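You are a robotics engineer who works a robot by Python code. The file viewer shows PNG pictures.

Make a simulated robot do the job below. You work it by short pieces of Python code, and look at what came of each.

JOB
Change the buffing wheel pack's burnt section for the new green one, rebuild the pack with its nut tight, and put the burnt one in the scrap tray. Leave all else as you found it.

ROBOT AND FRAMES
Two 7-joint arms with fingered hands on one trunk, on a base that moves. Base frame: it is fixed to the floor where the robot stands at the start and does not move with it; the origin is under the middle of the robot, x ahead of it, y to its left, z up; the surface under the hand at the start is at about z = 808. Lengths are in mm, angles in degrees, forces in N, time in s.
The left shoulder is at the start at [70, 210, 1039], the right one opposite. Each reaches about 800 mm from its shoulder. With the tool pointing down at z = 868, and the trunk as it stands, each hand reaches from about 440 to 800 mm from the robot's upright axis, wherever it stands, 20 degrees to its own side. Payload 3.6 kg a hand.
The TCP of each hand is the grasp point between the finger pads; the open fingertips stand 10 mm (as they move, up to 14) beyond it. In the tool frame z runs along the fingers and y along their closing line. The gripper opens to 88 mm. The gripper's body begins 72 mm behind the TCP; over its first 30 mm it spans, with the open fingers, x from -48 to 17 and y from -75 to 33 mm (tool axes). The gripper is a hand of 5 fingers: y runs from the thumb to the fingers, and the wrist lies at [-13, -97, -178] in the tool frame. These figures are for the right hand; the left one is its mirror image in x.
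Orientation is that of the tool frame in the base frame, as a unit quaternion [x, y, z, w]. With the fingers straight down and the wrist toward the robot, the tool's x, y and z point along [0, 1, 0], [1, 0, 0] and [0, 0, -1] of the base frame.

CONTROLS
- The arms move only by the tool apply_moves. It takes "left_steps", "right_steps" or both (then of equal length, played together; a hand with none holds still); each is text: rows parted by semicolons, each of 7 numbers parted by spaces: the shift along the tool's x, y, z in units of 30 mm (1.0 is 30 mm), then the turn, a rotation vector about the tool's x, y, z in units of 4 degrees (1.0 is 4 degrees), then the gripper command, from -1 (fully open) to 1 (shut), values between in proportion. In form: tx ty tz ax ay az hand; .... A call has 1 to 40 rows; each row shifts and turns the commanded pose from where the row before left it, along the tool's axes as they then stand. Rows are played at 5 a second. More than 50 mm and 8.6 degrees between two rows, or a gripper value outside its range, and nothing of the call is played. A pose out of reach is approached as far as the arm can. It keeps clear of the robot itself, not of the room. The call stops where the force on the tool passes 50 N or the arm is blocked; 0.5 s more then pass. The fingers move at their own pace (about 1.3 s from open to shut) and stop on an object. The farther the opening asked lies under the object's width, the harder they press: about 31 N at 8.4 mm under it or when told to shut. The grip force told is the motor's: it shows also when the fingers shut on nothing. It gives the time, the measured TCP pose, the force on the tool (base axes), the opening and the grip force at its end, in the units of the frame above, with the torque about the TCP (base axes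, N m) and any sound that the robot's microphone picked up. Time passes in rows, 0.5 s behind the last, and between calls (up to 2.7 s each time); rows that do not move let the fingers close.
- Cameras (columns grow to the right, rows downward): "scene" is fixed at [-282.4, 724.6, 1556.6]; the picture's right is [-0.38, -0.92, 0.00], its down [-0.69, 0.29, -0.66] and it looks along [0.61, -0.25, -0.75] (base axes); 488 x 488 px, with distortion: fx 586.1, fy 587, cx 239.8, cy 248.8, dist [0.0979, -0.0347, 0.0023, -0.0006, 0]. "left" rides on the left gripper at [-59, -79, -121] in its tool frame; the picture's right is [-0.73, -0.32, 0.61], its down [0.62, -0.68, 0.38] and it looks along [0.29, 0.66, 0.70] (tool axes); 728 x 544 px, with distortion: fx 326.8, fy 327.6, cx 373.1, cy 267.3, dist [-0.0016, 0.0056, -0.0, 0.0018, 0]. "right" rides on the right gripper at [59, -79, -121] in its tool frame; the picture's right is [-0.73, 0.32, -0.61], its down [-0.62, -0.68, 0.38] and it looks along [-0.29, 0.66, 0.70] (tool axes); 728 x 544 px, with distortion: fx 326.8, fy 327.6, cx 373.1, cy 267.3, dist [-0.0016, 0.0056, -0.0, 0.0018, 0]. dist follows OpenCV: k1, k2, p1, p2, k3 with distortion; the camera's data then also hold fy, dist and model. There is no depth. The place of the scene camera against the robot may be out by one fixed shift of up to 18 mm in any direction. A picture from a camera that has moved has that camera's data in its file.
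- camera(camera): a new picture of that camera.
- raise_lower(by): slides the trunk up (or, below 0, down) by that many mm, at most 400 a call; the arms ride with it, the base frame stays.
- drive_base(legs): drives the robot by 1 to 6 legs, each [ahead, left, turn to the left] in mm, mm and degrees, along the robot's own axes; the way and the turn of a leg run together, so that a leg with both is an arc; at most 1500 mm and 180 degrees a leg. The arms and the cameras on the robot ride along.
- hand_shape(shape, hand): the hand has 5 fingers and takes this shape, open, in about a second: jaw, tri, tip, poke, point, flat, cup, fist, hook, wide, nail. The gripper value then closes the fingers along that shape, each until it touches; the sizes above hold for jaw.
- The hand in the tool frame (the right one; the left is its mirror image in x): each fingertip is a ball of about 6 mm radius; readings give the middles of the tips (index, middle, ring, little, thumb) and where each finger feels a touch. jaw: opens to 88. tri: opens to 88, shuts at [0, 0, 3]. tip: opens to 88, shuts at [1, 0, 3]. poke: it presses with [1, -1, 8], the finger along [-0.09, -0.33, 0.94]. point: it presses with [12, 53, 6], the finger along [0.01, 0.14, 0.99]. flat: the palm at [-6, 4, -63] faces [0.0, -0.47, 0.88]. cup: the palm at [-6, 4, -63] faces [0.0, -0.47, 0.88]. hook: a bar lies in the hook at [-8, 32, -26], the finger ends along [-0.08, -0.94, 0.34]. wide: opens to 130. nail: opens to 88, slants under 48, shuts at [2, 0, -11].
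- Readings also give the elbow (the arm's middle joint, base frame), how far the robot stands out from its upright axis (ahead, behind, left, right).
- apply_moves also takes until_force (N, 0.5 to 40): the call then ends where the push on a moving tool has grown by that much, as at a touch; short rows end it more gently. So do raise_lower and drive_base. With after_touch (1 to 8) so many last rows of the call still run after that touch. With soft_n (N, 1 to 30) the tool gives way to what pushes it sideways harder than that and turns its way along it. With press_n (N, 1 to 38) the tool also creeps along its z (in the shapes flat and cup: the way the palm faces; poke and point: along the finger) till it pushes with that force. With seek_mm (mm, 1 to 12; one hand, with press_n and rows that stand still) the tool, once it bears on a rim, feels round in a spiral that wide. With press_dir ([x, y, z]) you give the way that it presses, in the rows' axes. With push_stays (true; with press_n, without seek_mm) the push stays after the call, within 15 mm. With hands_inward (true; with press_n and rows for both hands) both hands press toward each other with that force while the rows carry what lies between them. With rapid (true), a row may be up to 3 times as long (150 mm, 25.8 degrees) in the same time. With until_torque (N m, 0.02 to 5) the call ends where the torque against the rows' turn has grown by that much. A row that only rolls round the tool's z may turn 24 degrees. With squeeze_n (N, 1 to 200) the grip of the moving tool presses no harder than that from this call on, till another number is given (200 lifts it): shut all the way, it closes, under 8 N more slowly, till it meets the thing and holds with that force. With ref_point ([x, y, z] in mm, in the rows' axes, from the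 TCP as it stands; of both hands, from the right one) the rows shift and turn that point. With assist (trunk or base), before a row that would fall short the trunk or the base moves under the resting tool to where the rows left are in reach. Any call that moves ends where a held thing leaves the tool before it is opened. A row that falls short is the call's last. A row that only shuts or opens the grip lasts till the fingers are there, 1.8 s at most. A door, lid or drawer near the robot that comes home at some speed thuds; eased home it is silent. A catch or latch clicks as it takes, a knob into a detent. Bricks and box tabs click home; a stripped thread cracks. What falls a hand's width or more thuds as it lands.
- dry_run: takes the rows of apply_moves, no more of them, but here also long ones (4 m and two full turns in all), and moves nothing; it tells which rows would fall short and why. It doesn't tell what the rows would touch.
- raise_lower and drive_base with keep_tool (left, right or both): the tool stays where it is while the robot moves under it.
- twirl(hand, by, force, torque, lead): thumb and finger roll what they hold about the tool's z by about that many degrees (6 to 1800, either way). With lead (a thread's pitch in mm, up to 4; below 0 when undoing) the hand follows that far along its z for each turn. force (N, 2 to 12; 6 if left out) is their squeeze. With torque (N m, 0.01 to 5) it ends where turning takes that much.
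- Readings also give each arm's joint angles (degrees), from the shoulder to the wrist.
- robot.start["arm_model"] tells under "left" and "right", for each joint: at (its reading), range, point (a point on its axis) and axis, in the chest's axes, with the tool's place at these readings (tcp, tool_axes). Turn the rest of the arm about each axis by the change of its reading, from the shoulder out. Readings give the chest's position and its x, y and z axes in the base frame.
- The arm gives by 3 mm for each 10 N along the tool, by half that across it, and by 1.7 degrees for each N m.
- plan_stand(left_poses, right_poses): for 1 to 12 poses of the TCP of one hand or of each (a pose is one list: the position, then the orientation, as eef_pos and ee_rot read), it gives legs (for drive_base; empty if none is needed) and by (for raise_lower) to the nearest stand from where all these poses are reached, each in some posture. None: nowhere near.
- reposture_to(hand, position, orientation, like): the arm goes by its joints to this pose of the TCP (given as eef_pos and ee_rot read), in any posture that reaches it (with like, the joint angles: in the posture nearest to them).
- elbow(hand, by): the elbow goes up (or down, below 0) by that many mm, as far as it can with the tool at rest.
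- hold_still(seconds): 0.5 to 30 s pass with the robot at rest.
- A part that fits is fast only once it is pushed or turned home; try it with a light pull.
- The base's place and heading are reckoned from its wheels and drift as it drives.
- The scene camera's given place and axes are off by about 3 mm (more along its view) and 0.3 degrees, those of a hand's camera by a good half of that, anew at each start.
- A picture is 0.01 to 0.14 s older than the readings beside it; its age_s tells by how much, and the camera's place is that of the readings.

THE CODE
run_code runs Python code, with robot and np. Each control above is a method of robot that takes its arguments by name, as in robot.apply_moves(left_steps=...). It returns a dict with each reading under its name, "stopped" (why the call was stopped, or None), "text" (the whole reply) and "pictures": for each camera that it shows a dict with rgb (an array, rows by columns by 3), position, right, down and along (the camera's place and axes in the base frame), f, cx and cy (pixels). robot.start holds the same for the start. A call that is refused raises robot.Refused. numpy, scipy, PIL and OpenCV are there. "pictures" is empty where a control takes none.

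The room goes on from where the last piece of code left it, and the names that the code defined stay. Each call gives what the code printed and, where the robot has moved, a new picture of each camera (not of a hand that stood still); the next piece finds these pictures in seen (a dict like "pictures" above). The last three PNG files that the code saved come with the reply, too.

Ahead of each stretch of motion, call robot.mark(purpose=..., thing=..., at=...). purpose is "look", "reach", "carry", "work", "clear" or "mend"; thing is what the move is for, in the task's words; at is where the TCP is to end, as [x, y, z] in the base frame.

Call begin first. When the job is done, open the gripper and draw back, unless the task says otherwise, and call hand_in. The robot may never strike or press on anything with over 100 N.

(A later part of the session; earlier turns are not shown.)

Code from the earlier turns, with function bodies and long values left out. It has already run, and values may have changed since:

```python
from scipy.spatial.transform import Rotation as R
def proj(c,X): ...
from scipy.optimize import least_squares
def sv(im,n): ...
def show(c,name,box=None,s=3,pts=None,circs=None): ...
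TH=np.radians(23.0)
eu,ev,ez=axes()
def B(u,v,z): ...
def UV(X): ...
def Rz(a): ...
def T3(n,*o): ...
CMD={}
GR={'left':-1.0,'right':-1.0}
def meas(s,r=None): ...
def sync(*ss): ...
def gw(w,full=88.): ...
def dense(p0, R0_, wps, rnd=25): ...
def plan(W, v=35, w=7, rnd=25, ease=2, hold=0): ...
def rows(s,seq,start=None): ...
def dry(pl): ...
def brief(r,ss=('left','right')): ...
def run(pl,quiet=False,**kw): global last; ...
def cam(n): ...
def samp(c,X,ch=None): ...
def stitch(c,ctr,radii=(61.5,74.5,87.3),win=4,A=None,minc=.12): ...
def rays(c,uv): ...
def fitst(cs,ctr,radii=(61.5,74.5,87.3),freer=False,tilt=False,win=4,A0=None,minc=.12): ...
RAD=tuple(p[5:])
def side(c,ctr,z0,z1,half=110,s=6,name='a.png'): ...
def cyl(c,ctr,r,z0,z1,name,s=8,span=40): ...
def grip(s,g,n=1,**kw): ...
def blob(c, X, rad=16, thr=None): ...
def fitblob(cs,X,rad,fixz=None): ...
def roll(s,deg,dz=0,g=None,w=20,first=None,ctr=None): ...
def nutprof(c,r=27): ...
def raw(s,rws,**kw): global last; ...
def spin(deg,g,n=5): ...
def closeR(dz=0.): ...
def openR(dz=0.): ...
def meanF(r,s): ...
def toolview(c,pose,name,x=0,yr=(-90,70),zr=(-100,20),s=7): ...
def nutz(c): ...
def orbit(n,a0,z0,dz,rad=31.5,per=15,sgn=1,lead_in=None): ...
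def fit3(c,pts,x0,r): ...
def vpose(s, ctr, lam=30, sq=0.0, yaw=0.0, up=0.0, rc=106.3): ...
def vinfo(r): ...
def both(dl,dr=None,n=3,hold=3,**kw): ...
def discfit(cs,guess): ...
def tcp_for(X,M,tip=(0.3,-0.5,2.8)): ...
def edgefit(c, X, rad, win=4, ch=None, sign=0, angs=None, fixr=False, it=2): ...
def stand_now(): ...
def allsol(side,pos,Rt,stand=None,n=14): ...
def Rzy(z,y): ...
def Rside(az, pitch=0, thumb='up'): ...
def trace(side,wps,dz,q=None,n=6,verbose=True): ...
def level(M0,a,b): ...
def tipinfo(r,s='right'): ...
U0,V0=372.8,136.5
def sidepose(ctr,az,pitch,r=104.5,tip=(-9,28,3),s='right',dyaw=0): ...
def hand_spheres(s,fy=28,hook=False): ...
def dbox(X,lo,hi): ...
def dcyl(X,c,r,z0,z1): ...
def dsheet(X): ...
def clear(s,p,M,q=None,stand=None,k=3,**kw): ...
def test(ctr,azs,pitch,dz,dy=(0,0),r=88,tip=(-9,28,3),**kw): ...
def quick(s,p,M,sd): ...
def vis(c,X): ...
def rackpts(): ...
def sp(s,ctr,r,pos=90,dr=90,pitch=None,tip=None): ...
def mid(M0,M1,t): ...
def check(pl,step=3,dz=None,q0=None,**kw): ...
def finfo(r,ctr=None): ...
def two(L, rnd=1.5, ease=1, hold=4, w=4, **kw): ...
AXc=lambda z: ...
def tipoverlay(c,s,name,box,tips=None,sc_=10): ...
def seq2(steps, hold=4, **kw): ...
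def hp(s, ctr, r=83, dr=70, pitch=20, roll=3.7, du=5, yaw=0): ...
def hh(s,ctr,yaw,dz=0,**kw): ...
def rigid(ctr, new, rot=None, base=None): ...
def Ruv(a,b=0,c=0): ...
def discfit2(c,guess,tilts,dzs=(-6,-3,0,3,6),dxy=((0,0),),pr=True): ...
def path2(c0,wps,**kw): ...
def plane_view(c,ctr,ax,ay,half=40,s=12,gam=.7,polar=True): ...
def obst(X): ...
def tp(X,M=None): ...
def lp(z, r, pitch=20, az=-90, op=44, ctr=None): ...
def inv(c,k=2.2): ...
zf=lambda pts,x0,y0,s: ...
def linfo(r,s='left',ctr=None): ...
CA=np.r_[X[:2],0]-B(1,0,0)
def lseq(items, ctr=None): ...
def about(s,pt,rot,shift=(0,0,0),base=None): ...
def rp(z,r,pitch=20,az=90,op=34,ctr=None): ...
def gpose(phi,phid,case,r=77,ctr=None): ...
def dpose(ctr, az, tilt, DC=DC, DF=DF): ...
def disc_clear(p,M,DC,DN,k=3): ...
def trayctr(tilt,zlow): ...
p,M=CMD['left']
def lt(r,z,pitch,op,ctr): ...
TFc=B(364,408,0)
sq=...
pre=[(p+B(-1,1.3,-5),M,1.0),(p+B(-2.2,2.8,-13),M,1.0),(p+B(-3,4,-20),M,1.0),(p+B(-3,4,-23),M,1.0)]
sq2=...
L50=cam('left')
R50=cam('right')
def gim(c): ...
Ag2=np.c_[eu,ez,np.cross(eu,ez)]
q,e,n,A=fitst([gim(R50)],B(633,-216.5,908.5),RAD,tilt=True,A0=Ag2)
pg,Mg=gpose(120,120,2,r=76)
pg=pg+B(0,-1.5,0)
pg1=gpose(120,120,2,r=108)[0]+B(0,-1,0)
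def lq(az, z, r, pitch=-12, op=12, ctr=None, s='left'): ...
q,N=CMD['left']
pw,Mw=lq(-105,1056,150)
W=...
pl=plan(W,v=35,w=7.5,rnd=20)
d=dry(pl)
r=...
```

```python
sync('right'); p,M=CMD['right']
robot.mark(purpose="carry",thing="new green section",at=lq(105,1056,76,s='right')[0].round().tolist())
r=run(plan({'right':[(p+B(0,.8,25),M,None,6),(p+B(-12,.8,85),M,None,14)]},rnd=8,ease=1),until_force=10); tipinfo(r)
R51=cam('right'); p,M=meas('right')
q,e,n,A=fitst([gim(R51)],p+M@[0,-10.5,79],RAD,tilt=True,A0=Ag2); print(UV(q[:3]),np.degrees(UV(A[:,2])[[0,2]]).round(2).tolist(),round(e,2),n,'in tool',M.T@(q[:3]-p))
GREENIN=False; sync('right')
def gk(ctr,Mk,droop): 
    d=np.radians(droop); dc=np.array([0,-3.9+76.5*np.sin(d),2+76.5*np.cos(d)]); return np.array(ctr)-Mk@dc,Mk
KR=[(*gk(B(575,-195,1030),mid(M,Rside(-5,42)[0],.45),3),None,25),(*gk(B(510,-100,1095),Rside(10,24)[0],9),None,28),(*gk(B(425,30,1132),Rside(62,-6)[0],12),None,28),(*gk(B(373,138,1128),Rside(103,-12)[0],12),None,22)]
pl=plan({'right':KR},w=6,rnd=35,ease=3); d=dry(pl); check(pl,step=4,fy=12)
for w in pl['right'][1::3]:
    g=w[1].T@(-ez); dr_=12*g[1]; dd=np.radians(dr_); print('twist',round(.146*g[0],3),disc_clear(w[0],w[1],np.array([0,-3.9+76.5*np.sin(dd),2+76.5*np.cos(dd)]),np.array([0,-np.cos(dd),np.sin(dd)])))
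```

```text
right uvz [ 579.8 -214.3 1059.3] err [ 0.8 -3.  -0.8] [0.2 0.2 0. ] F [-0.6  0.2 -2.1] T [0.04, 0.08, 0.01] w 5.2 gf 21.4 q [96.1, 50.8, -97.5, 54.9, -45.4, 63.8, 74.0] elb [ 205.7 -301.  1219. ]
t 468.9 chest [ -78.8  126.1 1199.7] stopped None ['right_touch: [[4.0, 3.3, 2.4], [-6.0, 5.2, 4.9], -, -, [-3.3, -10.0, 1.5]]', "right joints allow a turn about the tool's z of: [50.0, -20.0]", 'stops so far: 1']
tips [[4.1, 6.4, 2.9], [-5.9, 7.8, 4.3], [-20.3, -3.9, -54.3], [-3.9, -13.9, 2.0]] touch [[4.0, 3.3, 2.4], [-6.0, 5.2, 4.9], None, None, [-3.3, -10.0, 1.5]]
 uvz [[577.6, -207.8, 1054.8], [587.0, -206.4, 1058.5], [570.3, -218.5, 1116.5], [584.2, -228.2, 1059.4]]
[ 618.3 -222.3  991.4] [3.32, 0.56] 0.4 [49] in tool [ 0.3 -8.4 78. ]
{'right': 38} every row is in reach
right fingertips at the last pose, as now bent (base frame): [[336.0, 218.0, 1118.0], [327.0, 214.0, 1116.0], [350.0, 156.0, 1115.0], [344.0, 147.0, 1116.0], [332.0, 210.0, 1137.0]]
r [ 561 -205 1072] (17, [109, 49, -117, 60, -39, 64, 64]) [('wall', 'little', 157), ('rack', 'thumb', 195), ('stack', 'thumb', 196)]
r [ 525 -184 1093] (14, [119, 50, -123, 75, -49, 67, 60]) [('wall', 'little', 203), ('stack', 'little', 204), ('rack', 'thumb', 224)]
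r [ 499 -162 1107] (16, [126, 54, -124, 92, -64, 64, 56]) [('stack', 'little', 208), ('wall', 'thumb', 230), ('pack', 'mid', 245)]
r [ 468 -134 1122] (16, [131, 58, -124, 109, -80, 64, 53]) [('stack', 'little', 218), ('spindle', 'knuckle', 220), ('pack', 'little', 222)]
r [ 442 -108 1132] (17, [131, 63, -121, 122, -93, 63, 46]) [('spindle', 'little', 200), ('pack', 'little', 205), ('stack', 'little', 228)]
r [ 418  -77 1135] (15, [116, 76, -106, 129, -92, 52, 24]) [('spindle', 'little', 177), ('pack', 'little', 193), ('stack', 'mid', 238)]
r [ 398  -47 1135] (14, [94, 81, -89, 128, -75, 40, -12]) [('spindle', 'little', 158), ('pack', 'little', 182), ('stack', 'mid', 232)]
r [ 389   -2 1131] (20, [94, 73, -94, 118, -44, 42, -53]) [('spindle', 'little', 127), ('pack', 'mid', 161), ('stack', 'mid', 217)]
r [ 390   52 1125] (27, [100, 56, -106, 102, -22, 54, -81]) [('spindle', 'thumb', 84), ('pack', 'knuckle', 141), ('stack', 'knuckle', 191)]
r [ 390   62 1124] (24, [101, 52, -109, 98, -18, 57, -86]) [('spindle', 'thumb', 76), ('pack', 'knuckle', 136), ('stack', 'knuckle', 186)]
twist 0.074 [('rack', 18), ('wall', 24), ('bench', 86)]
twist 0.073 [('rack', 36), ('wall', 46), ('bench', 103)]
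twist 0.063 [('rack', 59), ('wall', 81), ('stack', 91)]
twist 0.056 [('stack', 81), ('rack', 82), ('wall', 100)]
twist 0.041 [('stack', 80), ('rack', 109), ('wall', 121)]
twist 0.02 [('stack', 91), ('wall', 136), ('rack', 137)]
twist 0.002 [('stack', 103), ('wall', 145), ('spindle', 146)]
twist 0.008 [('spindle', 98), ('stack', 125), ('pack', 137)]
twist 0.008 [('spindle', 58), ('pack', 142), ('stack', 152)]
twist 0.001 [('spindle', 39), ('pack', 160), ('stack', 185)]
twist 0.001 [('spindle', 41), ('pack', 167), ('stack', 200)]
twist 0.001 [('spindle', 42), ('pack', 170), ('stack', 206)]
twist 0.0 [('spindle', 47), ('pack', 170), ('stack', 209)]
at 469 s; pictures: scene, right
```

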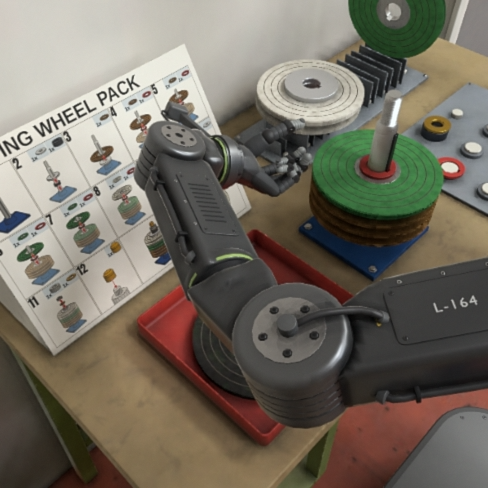

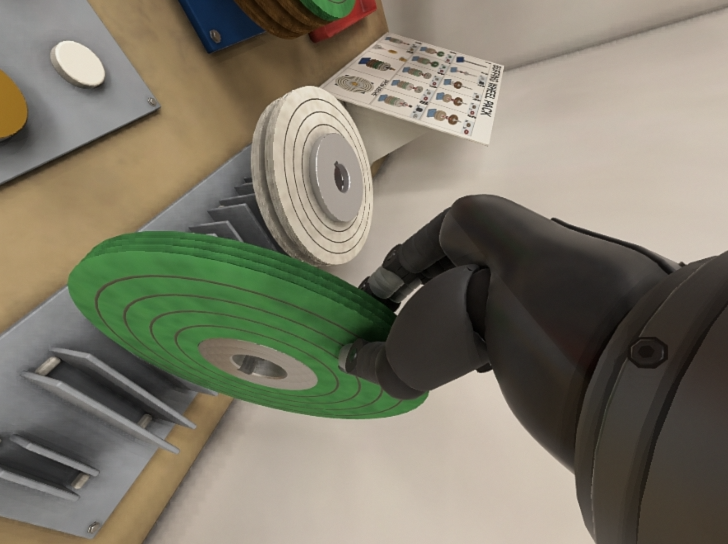

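```python
def fit_in_hand(c,s,twists=(0,8,16,24),rolls=(-10,0,10),droops=(-6,0,6),y0=-10.5,conv=gim,pose=None):
    p,M=pose or meas(s); best_=None
    for tw in twists:
      for ro in rolls:
        for dr_ in droops:
            Q=R.from_euler('z',ro,degrees=True).as_matrix()@R.from_euler('x',-dr_,degrees=True).as_matrix()@R.from_euler('y',tw,degrees=True).as_matrix()
            A0=M@Q@np.c_[[1,0,0],[0,0,1],[0,-1,0]]; g0=p+M@(np.array([0,y0,2])+Q@[0,0,77])
            try: q,e,n,A=fitst([conv(c)],g0,RAD,tilt=True,A0=A0)
            except Exception: continue
            if e<.2 and (best_ is None or n[0]>best_[2][0]): best_=(q,e,n,A)
            if best_ and best_[2][0]>170: break
    if not best_: print('no fit'); return
    q,e,n,A=best_; nn=M.T@A[:,2]; cc=M.T@(q[:3]-p)
    print('ctr',UV(q[:3]),'tilt',np.degrees(np.arcsin(UV(A[:,2])[:2])),round(e,2),n,'| tool ctr',cc,'roll %.1f droop %.1f'%(np.degrees(np.arcsin(nn[0])),np.degrees(np.arcsin(nn[2]))))
    return q[:3],A
ft=fit_in_hand(R51,'right')
```

```text
ctr [ 604.4 -226.7  983.4] tilt [  8.1 -79.8] 0.06 [136] | tool ctr [ 16.4 -12.9  78. ] roll -10.2 droop -1.6
at 469 s; pictures: none, as the robot has not moved
```

```python
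last=r=robot.hold_still(seconds=0.5); tipinfo(r)
R51=cam('right'); ft=fit_in_hand(R51,'right',twists=(12,18,24),rolls=(-15,-10,-5),droops=(-3,3))
```

```text
tips [[7.4, 6.9, 4.2], [-10.0, 6.9, 3.1], [-20.3, -3.9, -54.3], [-2.2, -14.5, 2.4]] touch [[6.5, 3.9, 2.9], [-11.3, 3.8, 3.4], None, None, [-2.0, -10.0, 2.1]]
 uvz [[575.4, -207.4, 1052.0], [589.9, -207.4, 1061.6], [570.3, -218.6, 1116.5], [582.9, -228.8, 1058.2]]
ctr [ 596.8 -234.7  986.6] tilt [ 12.8 -74. ] 0.16 [18] | tool ctr [ 21.4 -20.7  71.5] roll -15.9 droop -2.1
at 469 s; pictures: scene
```

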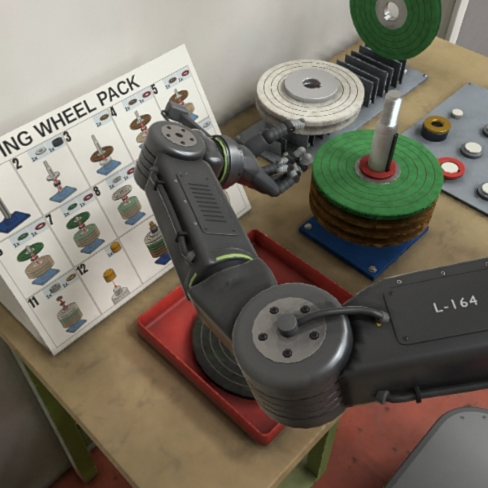

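```python
ft=fit_in_hand(R51,'right',twists=(8,14,20,26,32),rolls=(-8,-2,4,10),droops=(-5,0,5))
show(R51,'a.png',(40,180,480,460),2.5)
```

```text
ctr [ 607.4 -224.4  984.2] tilt [  0.6 -87.8] 0.06 [153] | tool ctr [ 13.4 -10.5  78.9] roll -1.7 droop -1.8
at 469 s; pictures: a.png
```

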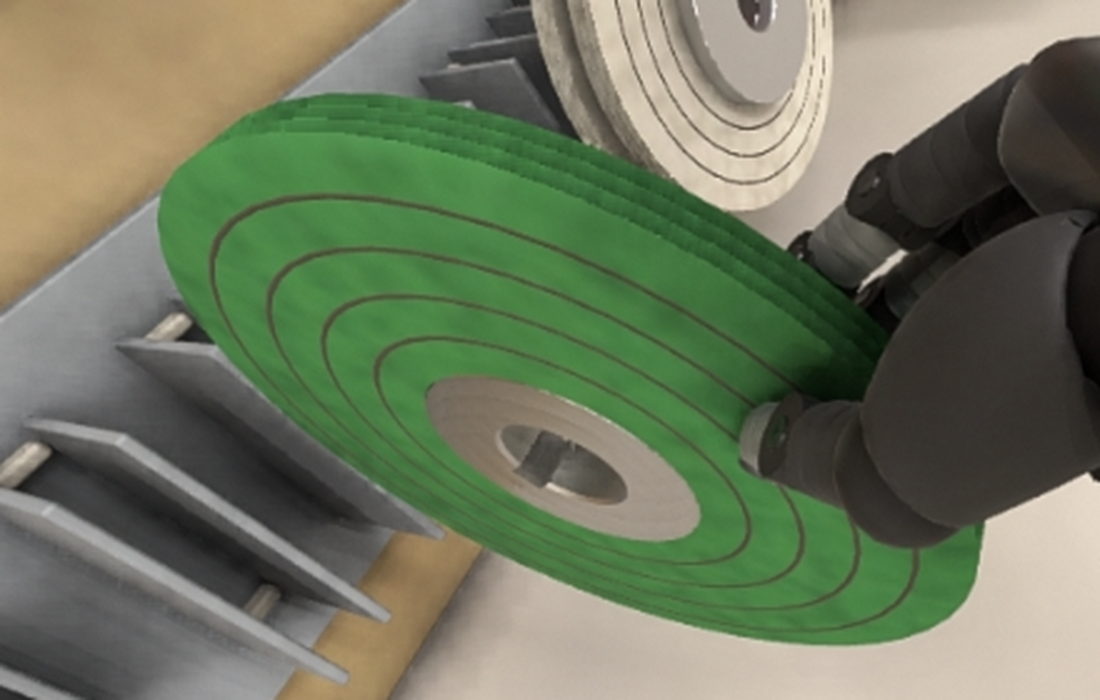

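```python
sync('right'); p,M=CMD['right']
def gk(ctr,Mk,droop): 
    d=np.radians(droop); dc=np.array([13,-3.9+76.5*np.sin(d),2+76.5*np.cos(d)]); return np.array(ctr)-Mk@dc,Mk
KR=[(*gk(B(565,-195,1030),mid(M,Rside(-5,42)[0],.45),3),None,25),(*gk(B(505,-105,1095),Rside(10,24)[0],9),None,28),(*gk(B(428,25,1134),Rside(62,-6)[0],12),None,28),(*gk(B(373,138,1128),Rside(105,-12)[0],12),None,22)]
pl=plan({'right':KR},w=6,rnd=35,ease=3); d=dry(pl)
if 'every row' in d['text']:
    r=run(pl,squeeze_n=20); tipinfo(r)
    R52,L52=cam('right'),cam('left'); ft=fit_in_hand(R52,'right',twists=(6,12,18),rolls=(-8,0,8),droops=(8,13,18))
```

```text
{'right': 38} every row is in reach
right fingertips at the last pose, as now bent (base frame): [[329.0, 215.0, 1116.0], [316.0, 203.0, 1116.0], [344.0, 150.0, 1115.0], [339.0, 141.0, 1115.0], [326.0, 204.0, 1135.0]]
right uvz [ 379.9   62.  1122.6] err [-0.6  2.3 -1.2] [-0.3 -0.5 -0.2] F [ 0.6 -1.1 -1.8] T [-0.13, 0.0, 0.02] w 5.5 gf 19.8 q [92.7, 54.6, -96.2, 100.4, -26.2, 60.0, -80.3] elb [ 188.  -318.2 1203.8]
t 477.5 chest [ -78.1  126.2 1197. ] stopped None ['right_touch: [[8.5, 4.3, 3.9], [-7.3, 4.2, 3.8], -, -, [0.3, -9.7, 1.4]]', "right joints allow a turn about the tool's z of: [30.0, -110.0]", 'stops so far: 1']
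tips [[8.1, 7.5, 4.1], [-7.7, 6.9, 3.9], [-20.3, -3.9, -54.3], [-0.2, -14.0, 1.6]] touch [[8.5, 4.3, 3.9], [-7.3, 4.2, 3.8], None, None, [0.3, -9.7, 1.4]]
 uvz [[386.4, 69.4, 1116.1], [371.2, 65.1, 1116.6], [374.1, 4.6, 1115.3], [380.0, 60.7, 1136.6]]
ctr [ 386.5  136.1 1141.7] tilt [-7.3 -5.5] 0.2 [27] | tool ctr [25.4 -4.5 72.4] roll -8.1 droop 8.1
at 477 s; pictures: scene, right
```

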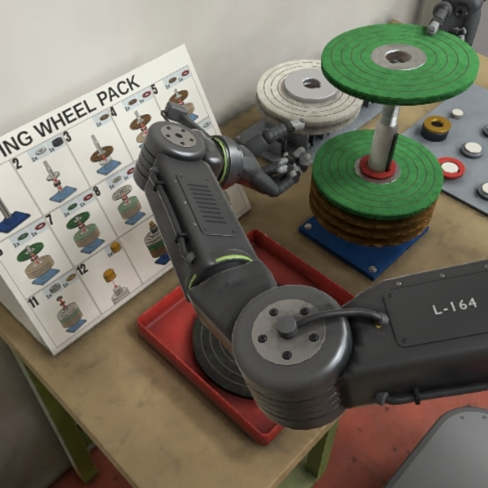

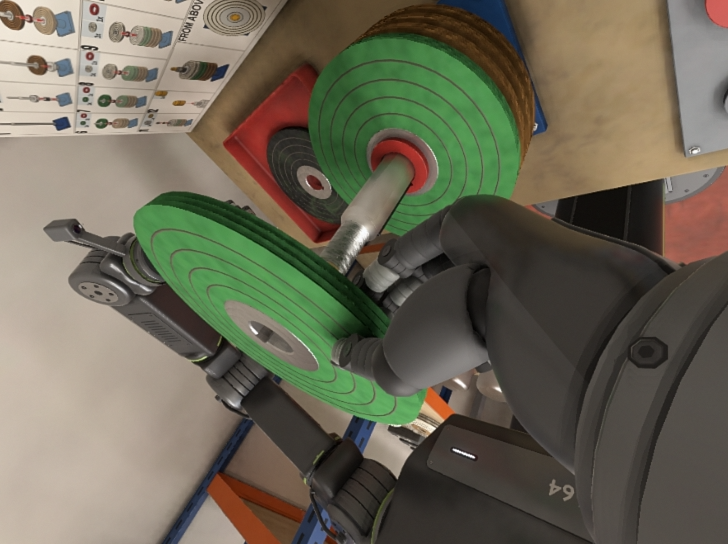

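```python
from scipy.ndimage import label, binary_fill_holes, distance_transform_edt, gaussian_filter, map_coordinates
RAD4=(48,61,74,87)
def green_fit(c,g0,A0=None,n0=40,spread=(8,8),pr=True,seed=0):
    # chamfer fit of the stitch rings on a green section, from many starts, then the fine fit
    im=c['rgb'].astype(float); g=im[...,1]; gm=(gaussian_filter(im[...,1]-im[...,0],1.5)>6)
    dark=gaussian_filter(g,2.5)-gaussian_filter(g,.6); ln=(dark/(gaussian_filter(g,2.5)+5)>.06)&gm
    D=np.minimum(distance_transform_edt(~ln),6); D=gaussian_filter(D,.7)
    A0=np.eye(3) if A0 is None else A0; t=np.radians(np.arange(0,360,6)); P=np.vstack([np.c_[r_*np.cos(t),r_*np.sin(t),0*t] for r_ in RAD4])
    def res(q):
        A=A0@R.from_rotvec(np.radians([q[3],q[4],0])).as_matrix(); uv=proj(c,q[:3]+P@A.T)
        return map_coordinates(D,[uv[:,1],uv[:,0]],order=1,cval=6)
    rg=np.random.default_rng(seed); out=[]
    for i in range(n0):
        q0=np.r_[np.array(g0)+rg.uniform(-1,1,3)*spread[0],rg.uniform(-1,1,2)*spread[1]]
        s=least_squares(res,q0,loss='soft_l1',f_scale=1,max_nfev=30,diff_step=None,x_scale=1.0); out.append((s.cost,s.x))
    out.sort(key=lambda t:t[0]); bst=None
    for cst,q in out[:4]:
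        A=A0@R.from_rotvec(np.radians([q[3],q[4],0])).as_matrix()
        try: q2,e,n,A2=fitst([gim(c)],q[:3],RAD,tilt=True,A0=A,win=3)
        except Exception: continue
        if bst is None or n[0]/(e+.05)>bst[2][0]/(bst[1]+.05): bst=(q2,e,n,A2)
    q2,e,n,A2=bst
    if pr: print('ctr',UV(q2[:3]),'tilt',np.degrees(np.arcsin(UV(A2[:,2])[:2])),round(e,2),n)
    return q2[:3],A2
X,A=green_fit(R52,B(374,138,1130),spread=(10,8),n0=60)
p,M=meas('right'); print('tool',M.T@(X-p),np.degrees(np.arcsin(M.T@A[:,2])))
S52=cam('scene'); sv(np.hstack([plane_view(R52,X,-ev,eu,35,8),plane_view(S52,X,-ev,eu,35,8)]),'a.png')
```

```text
ctr [ 378.3  142.8 1133.7] tilt [ 3.8 -1. ] 0.08 [131]
tool [19.1  5.1 79.2] [  3.8 -79.6   9.6]
at 477 s; pictures: a.png
```

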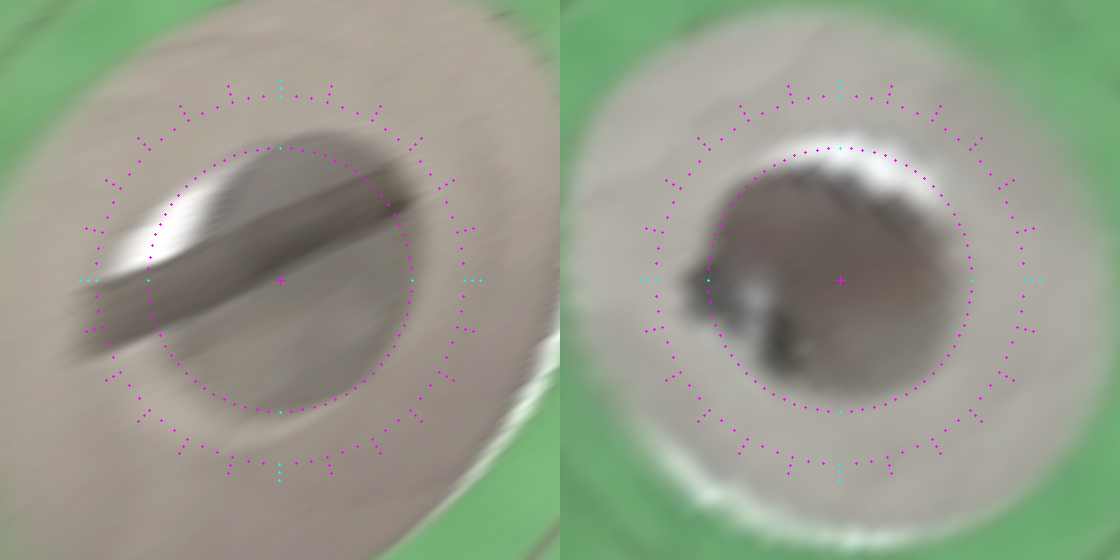

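```python
Xo,Ao=green_fit(R52,B(373.5,138,944),spread=(3,2),n0=10)
sync('right'); p,M=CMD['right']
def tolevel(A): 
    n=A[:,2]; ax=np.cross(n,ez); return R.from_rotvec(ax/np.linalg.norm(ax)*np.arcsin(np.linalg.norm(ax))).as_matrix()
cm=X-A[:,2]*6; tgt=np.r_[Xo[:2],0]; Lv=tolevel(A)
def carry(c_new,rot,c_old,base): return np.array(c_new)+rot@(base[0]-c_old),rot@base[1]
k1=carry(tgt+[0,0,1098],Lv,cm,(p,M)); k2=carry(tgt+[0,0,1056],Lv,cm,(p,M))
r=run(plan({'right':[(*k1,None,9)]},w=2,ease=1,hold=1))
R53=cam('right'); X2,A2=green_fit(R53,tgt+[0,0,1104],spread=(5,5),n0=30); Xo2,_=green_fit(R53,B(373.5,138,944),spread=(3,2),n0=8)
```

```text
ctr [374.1 138.6 943.1] tilt [-0.1  0. ] 0.1 [169]
right uvz [ 378.4   57.5 1093.6] err [ 2.  -0.1 -0.9] [-0.   0.1  0.1] F [ 0.5  0.1 -3. ] T [-0.17, -0.06, 0.02] w 5.5 gf 20.1 q [90.1, 55.6, -97.7, 101.6, -29.2, 57.1, -85.1] elb [ 187.9 -317.9 1197.9]
t 478.9 chest [ -78.7  126.2 1202.9] stopped None ['right_touch: [[8.1, 5.5, 4.3], [-6.9, 3.6, 4.5], -, -, [-0.5, -9.8, 1.8]]', "right joints allow a turn about the tool's z of: [30.0, -100.0]", 'stops so far: 1']
ctr [ 375.1  138.5 1103.5] tilt [ 0. -0.] 0.08 [134]
ctr [374.6 139.1 942.4] tilt [-0.1 -0. ] 0.07 [144]
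at 479 s; pictures: scene, right
```

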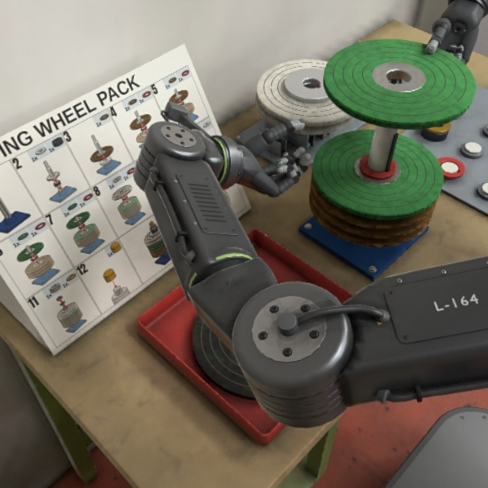

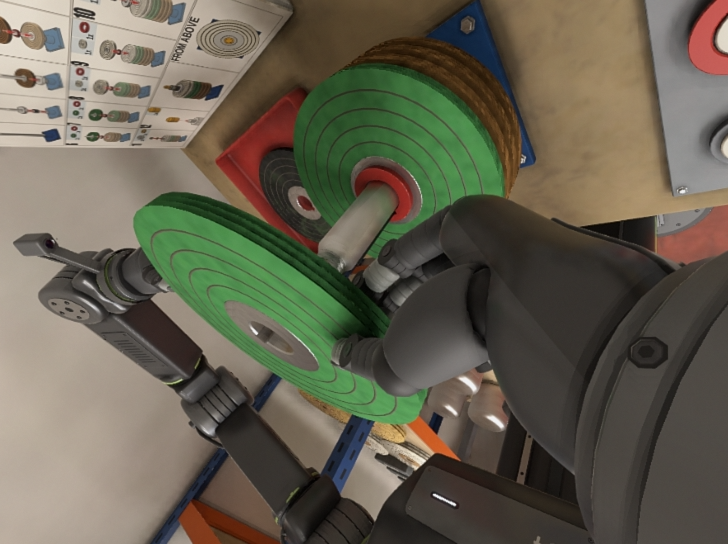

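```python
sync(); p,M=CMD['right']; CA=B(373.3,138.4,0); ZM=1057.5
pr=p+B(-.5,.5,-42); q,N=CMD['left']; pl1=lq(-105,ZM,135); pl2=lq(-105,ZM,77)
r=run(plan({'right':[(pr,M,None,7)],'left':[(*pl1,None,7)]},ease=1),until_force=5)
if not r['stopped']:
    robot.mark(purpose="reach",thing="new green section",at=pl2[0].round().tolist())
    r=run(plan({'left':[(*pl2,None,13)]},ease=1),quiet=True)
    r=grip('left',1.0,squeeze_n=20,quiet=True); linfo(r,'left'); linfo(r,'right')
    R54,L54=cam('right'),cam('left')
    for c in (L54,R54): X2,A2=green_fit(c,B(374,138,1062),spread=(4,4),n0=20)
    sv(np.hstack([plane_view(L54,X2+[0,0,2.3+1.2],-ev,eu,35,8),plane_view(R54,X2+[0,0,1.2],-ev,eu,35,8)]),'a.png')
```

```text
right uvz [ 376.7   57.6 1053.7] err [-1.2 -0.4  2.1] [ 0.   0.1 -0.1] F [-0.2 -0.1 -1.7] T [-0.14, -0.03, 0.01] w 4.9 gf 20.0 q [84.8, 54.8, -98.1, 100.1, -30.5, 55.3, -89.5] elb [ 186.9 -318.3 1181.1]
left uvz [ 408.7  271.4 1059.7] err [-0.3 -0.3  0.3] [ 0.  0. -0.] F [-0.5  0.1  0.2] T [-0.03, 0.03, -0.02] w 43.2 gf 0.0 q [66.2, 54.8, -70.0, 84.9, 141.3, -78.0, 94.4] elb [ 171.3  575.  1129.6]
t 481.2 chest [ -78.6  126.  1202.8] stopped None ['right_touch: [[7.8, 5.0, 3.7], [-6.1, 4.9, 5.1], -, -, [0.1, -10.9, 1.2]]', "left joints allow a turn about the tool's z of: [150.0, 0.0]", "right joints allow a turn about the tool's z of: [30.0, -100.0]", 'stops so far: 1']
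left err [ 0.9 -0.6  2.2] F [ 0.  -0.1  0. ] T [0.1, -0.04, 0.03] w 11.0 gf 19.7 q [65.7, 52.0, -70.4, 92.7, 138.2, -69.6, 100.6]
   r [ 75.7  76.1 130.  137.5  81. ] z [1054.7 1053.1 1057.5 1055.9 1075.7] tool [[-7.1, 7.9, 3.8], [8.6, 9.3, 3.0], [21.2, -5.9, -47.7], [30.3, -5.6, -53.8], [0.5, -13.9, 2.5]]
   touch [(76.1, 1057.9), (74.5, 1056.9), None, None, (81.6, 1071.4)]
   t 485.0 None []
right err [-1.2 -0.4  2.1] F [ 0.1 -0.1 -1.8] T [-0.09, 0.01, -0.03] w 5.7 gf 20.1 q [84.7, 54.8, -98.0, 100.1, -30.5, 55.3, -89.6]
   r [ 73.7  77.1 137.4 144.9  81.1] z [1047.  1045.7 1047.  1046.5 1066.8] tool [[6.6, 7.9, 3.9], [-6.2, 8.3, 3.1], [-20.3, -3.9, -54.3], [-31.1, -4.8, -58.7], [-1.4, -13.1, 1.6]]
   touch [(73.8, 1050.2), (76.9, 1049.0), None, None, (80.6, 1063.0)]
   t 485.0 None []
ctr [ 381.7  150.2 1069.5] tilt [ -1.8 -12.1] 0.0 [5]
ctr [ 373.   138.2 1065.6] tilt [-5.4 -2.6] 0.08 [119]
at 485 s; pictures: scene, right, left, a.png
```

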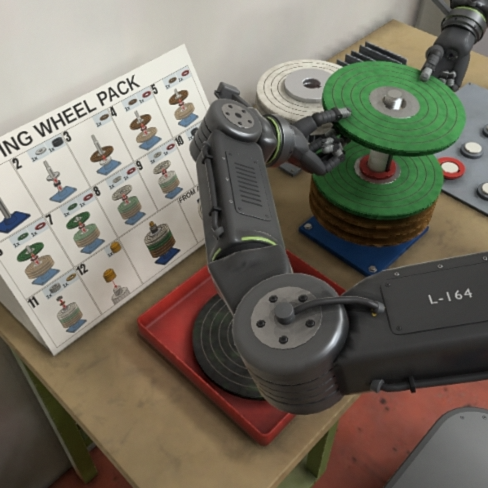

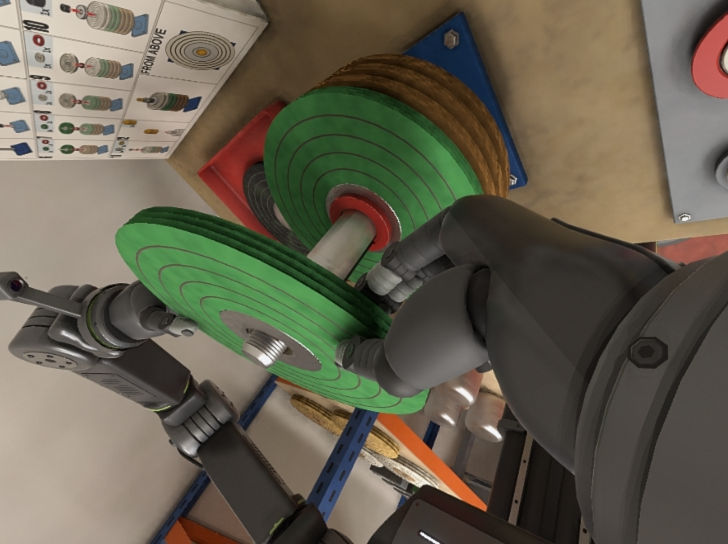

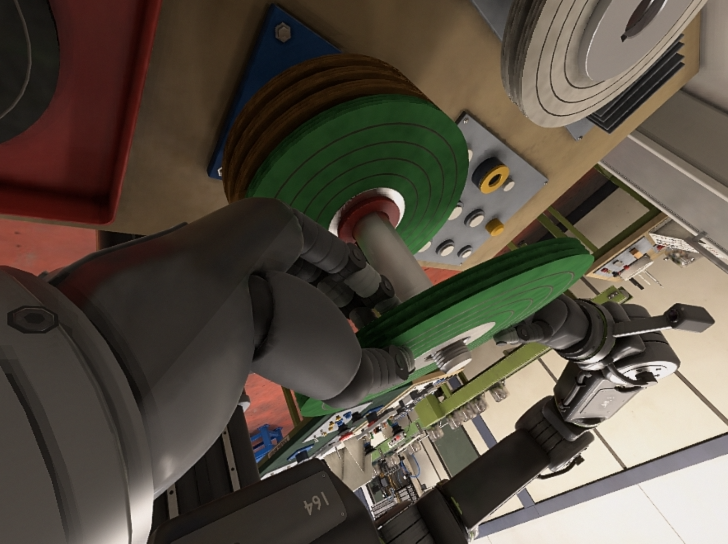

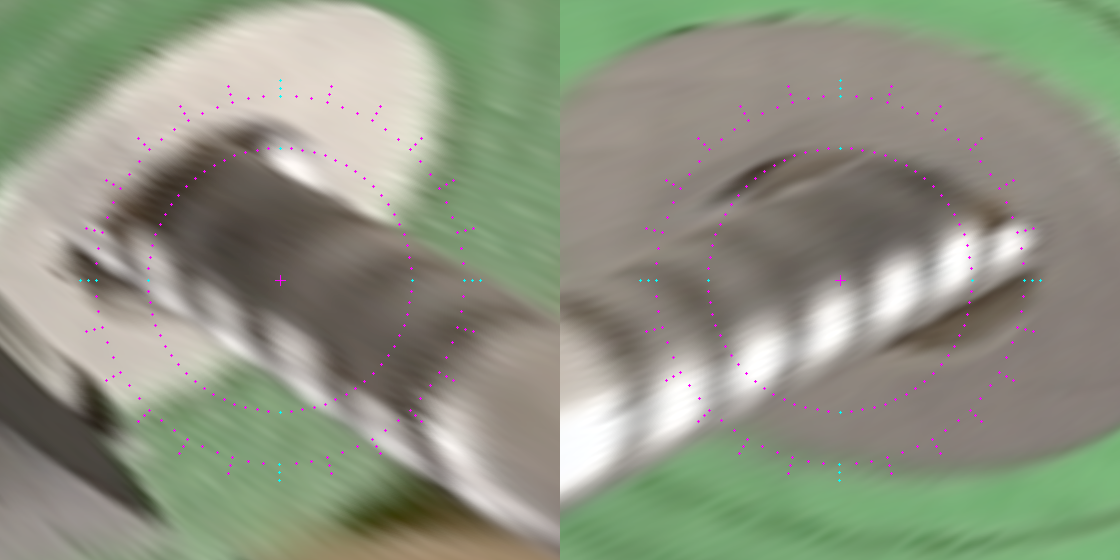

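```python
sync()
def orbit_seq(s,ang,n,ctr,dz=0,g=None,base=None):
    p,M=base or CMD[s]; out=[]
    for i in range(1,n+1):
        f=(1-np.cos(np.pi*i/n))/2*.5+.5*i/n; Q=Rz(ang*f); out.append((np.array(ctr)+Q@(p-ctr)+[0,0,dz*f],Q@M,GR[s] if g is None else g))
    return out
SL=39; AZR=64
ls=orbit_seq('left',SL,10,CA,dz=-6)
p,M=CMD['right']; rs=[]
for i in range(1,11):
    f=i/10; pp,MM=lq(105+(AZR-105)*f,1055,77+6*np.sin(np.pi*f),s='right'); pp=pp+(p-lq(105,1055,77,s='right')[0])*(1-f)
    rs.append((pp,mid(M,MM,min(1,f*3)) if f<.34 else MM,gw(44)))
pl={'left':[(*CMD['left'],1.0)]*2+ls,'right':[(p,M,gw(44))]*2+rs}
d=dry(pl); check(pl,step=4,fy=20)
d=dry({'right':rs+orbit_seq('right',44,9,CA,base=rs[-1][:2])})
```

```text
{'left': 12, 'right': 12} every row is in reach
left fingertips at the last pose, as now bent (base frame): [[239.0, 330.0, 1048.0], [229.0, 319.0, 1047.0], [181.0, 346.0, 1051.0], [171.0, 343.0, 1050.0], [230.0, 329.0, 1069.0]]
right fingertips at the last pose, as now bent (base frame): [[292.0, 200.0, 1048.0], [280.0, 199.0, 1048.0], [262.0, 141.0, 1048.0], [252.0, 137.0, 1048.0], [285.0, 194.0, 1068.0]]
l [ 387  217 1061] (16, [66, 57, -74, 99, 139, -61, 102]) [('spindle', 'thumb', 60), ('pack', 'mid', 70), ('sheet', 'cam', 179)]
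l [ 361  217 1058] (23, [52, 68, -63, 121, 122, -39, 124]) [('spindle', 'thumb', 60), ('pack', 'mid', 67), ('tray', 'knuckle', 182)]
l [ 342  212 1056] (6, [73, 75, -92, 135, 87, -16, 165]) [('spindle', 'thumb', 60), ('pack', 'mid', 65), ('tray', 'knuckle', 181)]
l [ 342  212 1056] (6, [73, 75, -92, 135, 87, -16, 165]) [('spindle', 'thumb', 60), ('pack', 'mid', 65), ('tray', 'knuckle', 181)]
r [ 369   53 1054] (29, [87, 58, -103, 104, -27, 50, -88]) [('spindle', 'thumb', 62), ('pack', 'mid', 64), ('stack', 'knuckle', 150)]
r [ 352   53 1056] (20, [70, 68, -85, 124, -54, 29, -57]) [('pack', 'mid', 65), ('spindle', 'thumb', 65), ('stack', 'mid', 179)]
r [ 338   67 1057] (5, [53, 69, -70, 138, -118, 25, 8]) [('spindle', 'thumb', 57), ('pack', 'mid', 66), ('stack', 'mid', 198)]
r [ 338   67 1057] (5, [53, 69, -70, 138, -118, 25, 8]) [('spindle', 'thumb', 57), ('pack', 'mid', 66), ('stack', 'mid', 198)]
{'right': 19} every row is in reach
right fingertips at the last pose, as now bent (base frame): [[343.0, 222.0, 1048.0], [335.0, 213.0, 1048.0], [363.0, 159.0, 1048.0], [358.0, 149.0, 1048.0], [342.0, 213.0, 1069.0]]
at 485 s; pictures: scene
```

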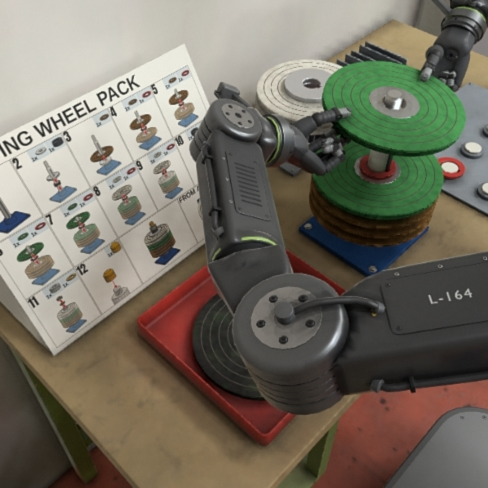

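```python
SL=38; AZR=66; n=12
ls=orbit_seq('left',SL,n,CA,dz=-6); p,M=CMD['right']; rs=[]
for i in range(1,n+1):
    f=(1-np.cos(np.pi*i/n))/4+.5*i/n; pp,MM=lq(105+(AZR-105)*f,1054,77+6*np.sin(np.pi*f),s='right'); pp=pp+(p-lq(105,1054,77,s='right')[0])*(1-f)
    rs.append((pp,mid(M,MM,min(1,f*3)) if f<.34 else MM,gw(44)))
robot.mark(purpose="work",thing="new green section",at=ls[-1][0].round().tolist())
r=run({'left':[(*CMD['left'],1.0)]*2+ls+[ls[-1]],'right':[(p,M,gw(44))]*2+rs+[rs[-1]]},quiet=True); linfo(r,'left'); linfo(r,'right')
R55,L55,S55=cam('right'),cam('left'),cam('scene')
for c in (L55,R55): X2,A2=green_fit(c,B(374,138,1063),spread=(6,6),n0=30)
show(S55,'a.png',(310,50,480,170),6)
```

```text
left err [ 0.4 -0.2 -3.6] F [0.9 0.1 0. ] T [0.16, 0.06, -0.03] w 8.4 gf 20.6 q [67.9, 74.1, -85.6, 134.6, 91.4, -18.5, 160.4]
   r [ 75.1  75.4 135.7 142.3  81. ] z [1045.  1044.2 1044.1 1044.8 1066. ] tool [[-7.1, 7.9, 3.8], [9.0, 8.6, 3.1], [21.2, -3.4, -54.9], [31.6, -5.1, -59.5], [0.8, -13.9, 1.8]]
   touch [(75.3, 1047.9), (74.3, 1047.3), None, None, (80.6, 1062.1)]
   t 489.7 None []
right err [ 0.4  0.3 -3. ] F [ 0.3 -0.8 -0.1] T [0.0, 0.0, -0.01] w 43.9 gf 0.1 q [119.6, 59.0, -144.9, 136.7, -49.5, -8.6, -48.1]
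   r [ 70.   68.7 127.3 134.6  82.3] z [1025.7 1026.4 1049.2 1048.3 1082.2] tool [[7.7, 28.5, 3.0], [-7.0, 28.1, 4.4], [-20.4, -6.3, -46.8], [-29.8, -6.6, -52.5], [-0.1, -29.4, 2.5]]
   t 489.7 None []
ctr [ 422.6  270.9 1075.2] tilt [10.5 -7.7] 0.0 [6]
ctr [ 310.9    8.1 1080.9] tilt [-20.4 -33.8] 0.06 [13]
at 490 s; pictures: scene, right, left, a.png
```

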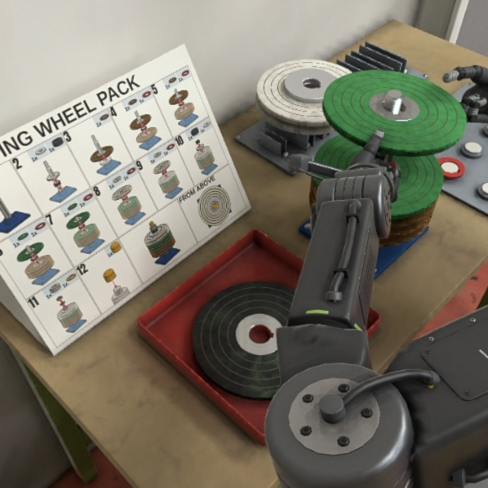

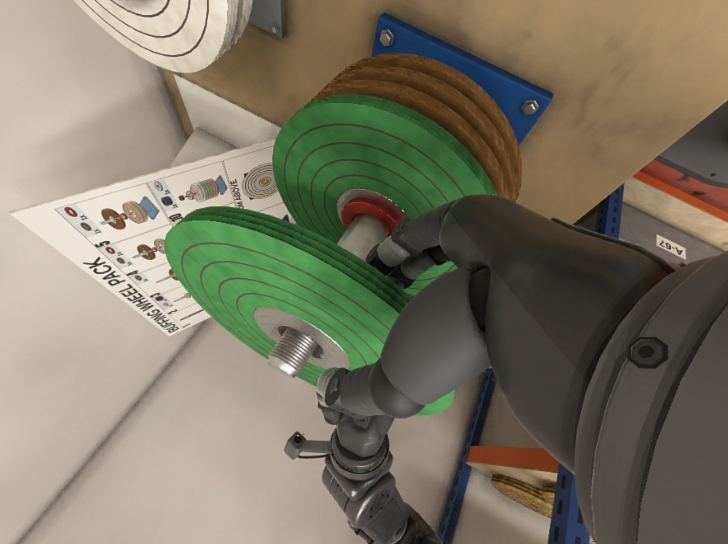

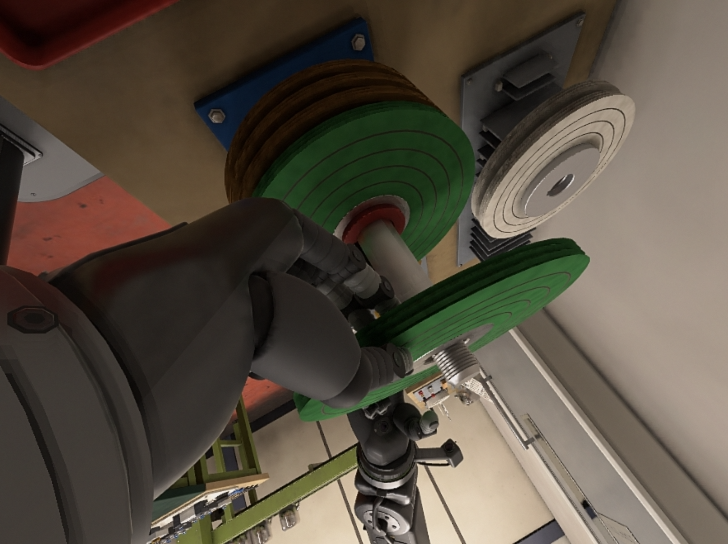

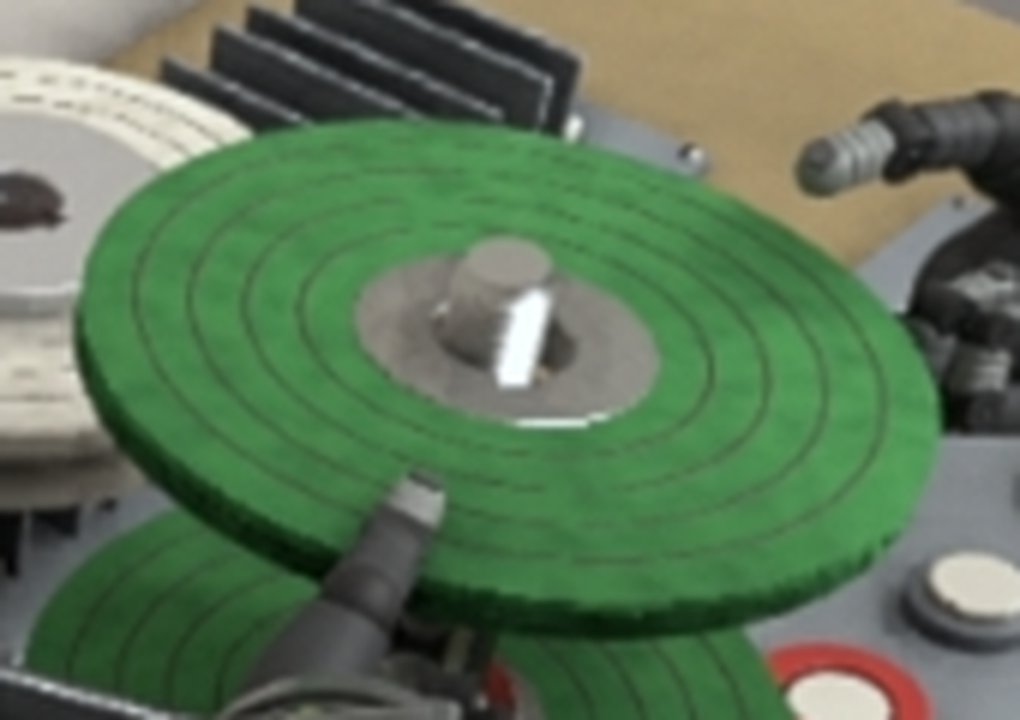

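```python
import inspect
print(U0,V0,UV(CA),TH,GR)
for s in CMD: print(s,UV(CMD[s][0]),UV(CMD[s][1].T).round(2))
```

```text
372.8 136.5 [373.3 138.4   0. ] 0.4014257279586958 {'left': 1.0, 'right': 0.0}
left [ 343.2  212.1 1055.6] [[-0.9 -0.4  0. ]
 [ 0.1 -0.2 -1. ]
 [ 0.4 -0.9  0.2]]
right [ 340.8   65.3 1055.9] [[ 0.9 -0.4 -0. ]
 [ 0.1  0.2 -1. ]
 [ 0.4  0.9  0.2]]
at 490 s; pictures: none, as the robot has not moved
```

```python
cL=cam('left'); cR=cam('right'); cS=cam('scene')
show(cL,'l.png',s=1.6); show(cR,'r.png',s=1.6); show(cS,'s.png',s=2)
brief(last); finfo(last,CA)
```

```text
left uvz [ 343.6  211.9 1052. ] err [ 0.4 -0.2 -3.6] [ 0.2  0.  -0.2] F [0.9 0.1 0. ] T [0.16, 0.06, -0.03] w 8.4 gf 20.6 q [67.9, 74.1, -85.6, 134.6, 91.4, -18.5, 160.4] elb [  93.7  626.2 1158.6]
right uvz [ 341.2   65.6 1052.9] err [ 0.4  0.3 -3. ] [ 0.2 -0.   0.4] F [ 0.3 -0.8 -0.1] T [0.0, 0.0, -0.01] w 43.9 gf 0.1 q [119.6, 59.0, -144.9, 136.7, -49.5, -8.6, -48.1] elb [ 152.3 -338.3 1264.7]
t 489.7 chest [ -78.9  126.1 1200.5] stopped None ['left_touch: [[-6.0, 5.0, 4.1], [10.3, 5.8, 5.0], -, -, [0.7, -10.0, 1.4]]', "left joints allow a turn about the tool's z of: [0.0, 0.0]", "right joints allow a turn about the tool's z of: [320.0, 0.0]", 'stops so far: 1']
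left err [ 0.4 -0.2 -3.6] F [0.9 0.1 0. ] T [0.16, 0.06, -0.03] w 8.4 gf 20.6
   r [ 74.4  74.9 135.2 141.9  80.3] z [1045.  1044.2 1044.1 1044.8 1066. ] tool [[-7.1, 7.9, 3.8], [9.0, 8.6, 3.1], [21.2, -3.4, -54.9]]
   touch [(74.6, 1047.9), (73.8, 1047.3), None, None, (79.9, 1062.1)]
right err [ 0.4  0.3 -3. ] F [ 0.3 -0.8 -0.1] T [0.0, 0.0, -0.01] w 43.9 gf 0.1
   r [ 71.   69.7 128.3 135.6  83.3] z [1025.7 1026.4 1049.2 1048.3 1082.2] tool [[7.7, 28.5, 3.0], [-7.0, 28.1, 4.4], [-20.4, -6.3, -46.8]]
sumF [ 1.2 -0.7 -0.1] t 489.7 None []
at 490 s; pictures: l.png, r.png, s.png
```

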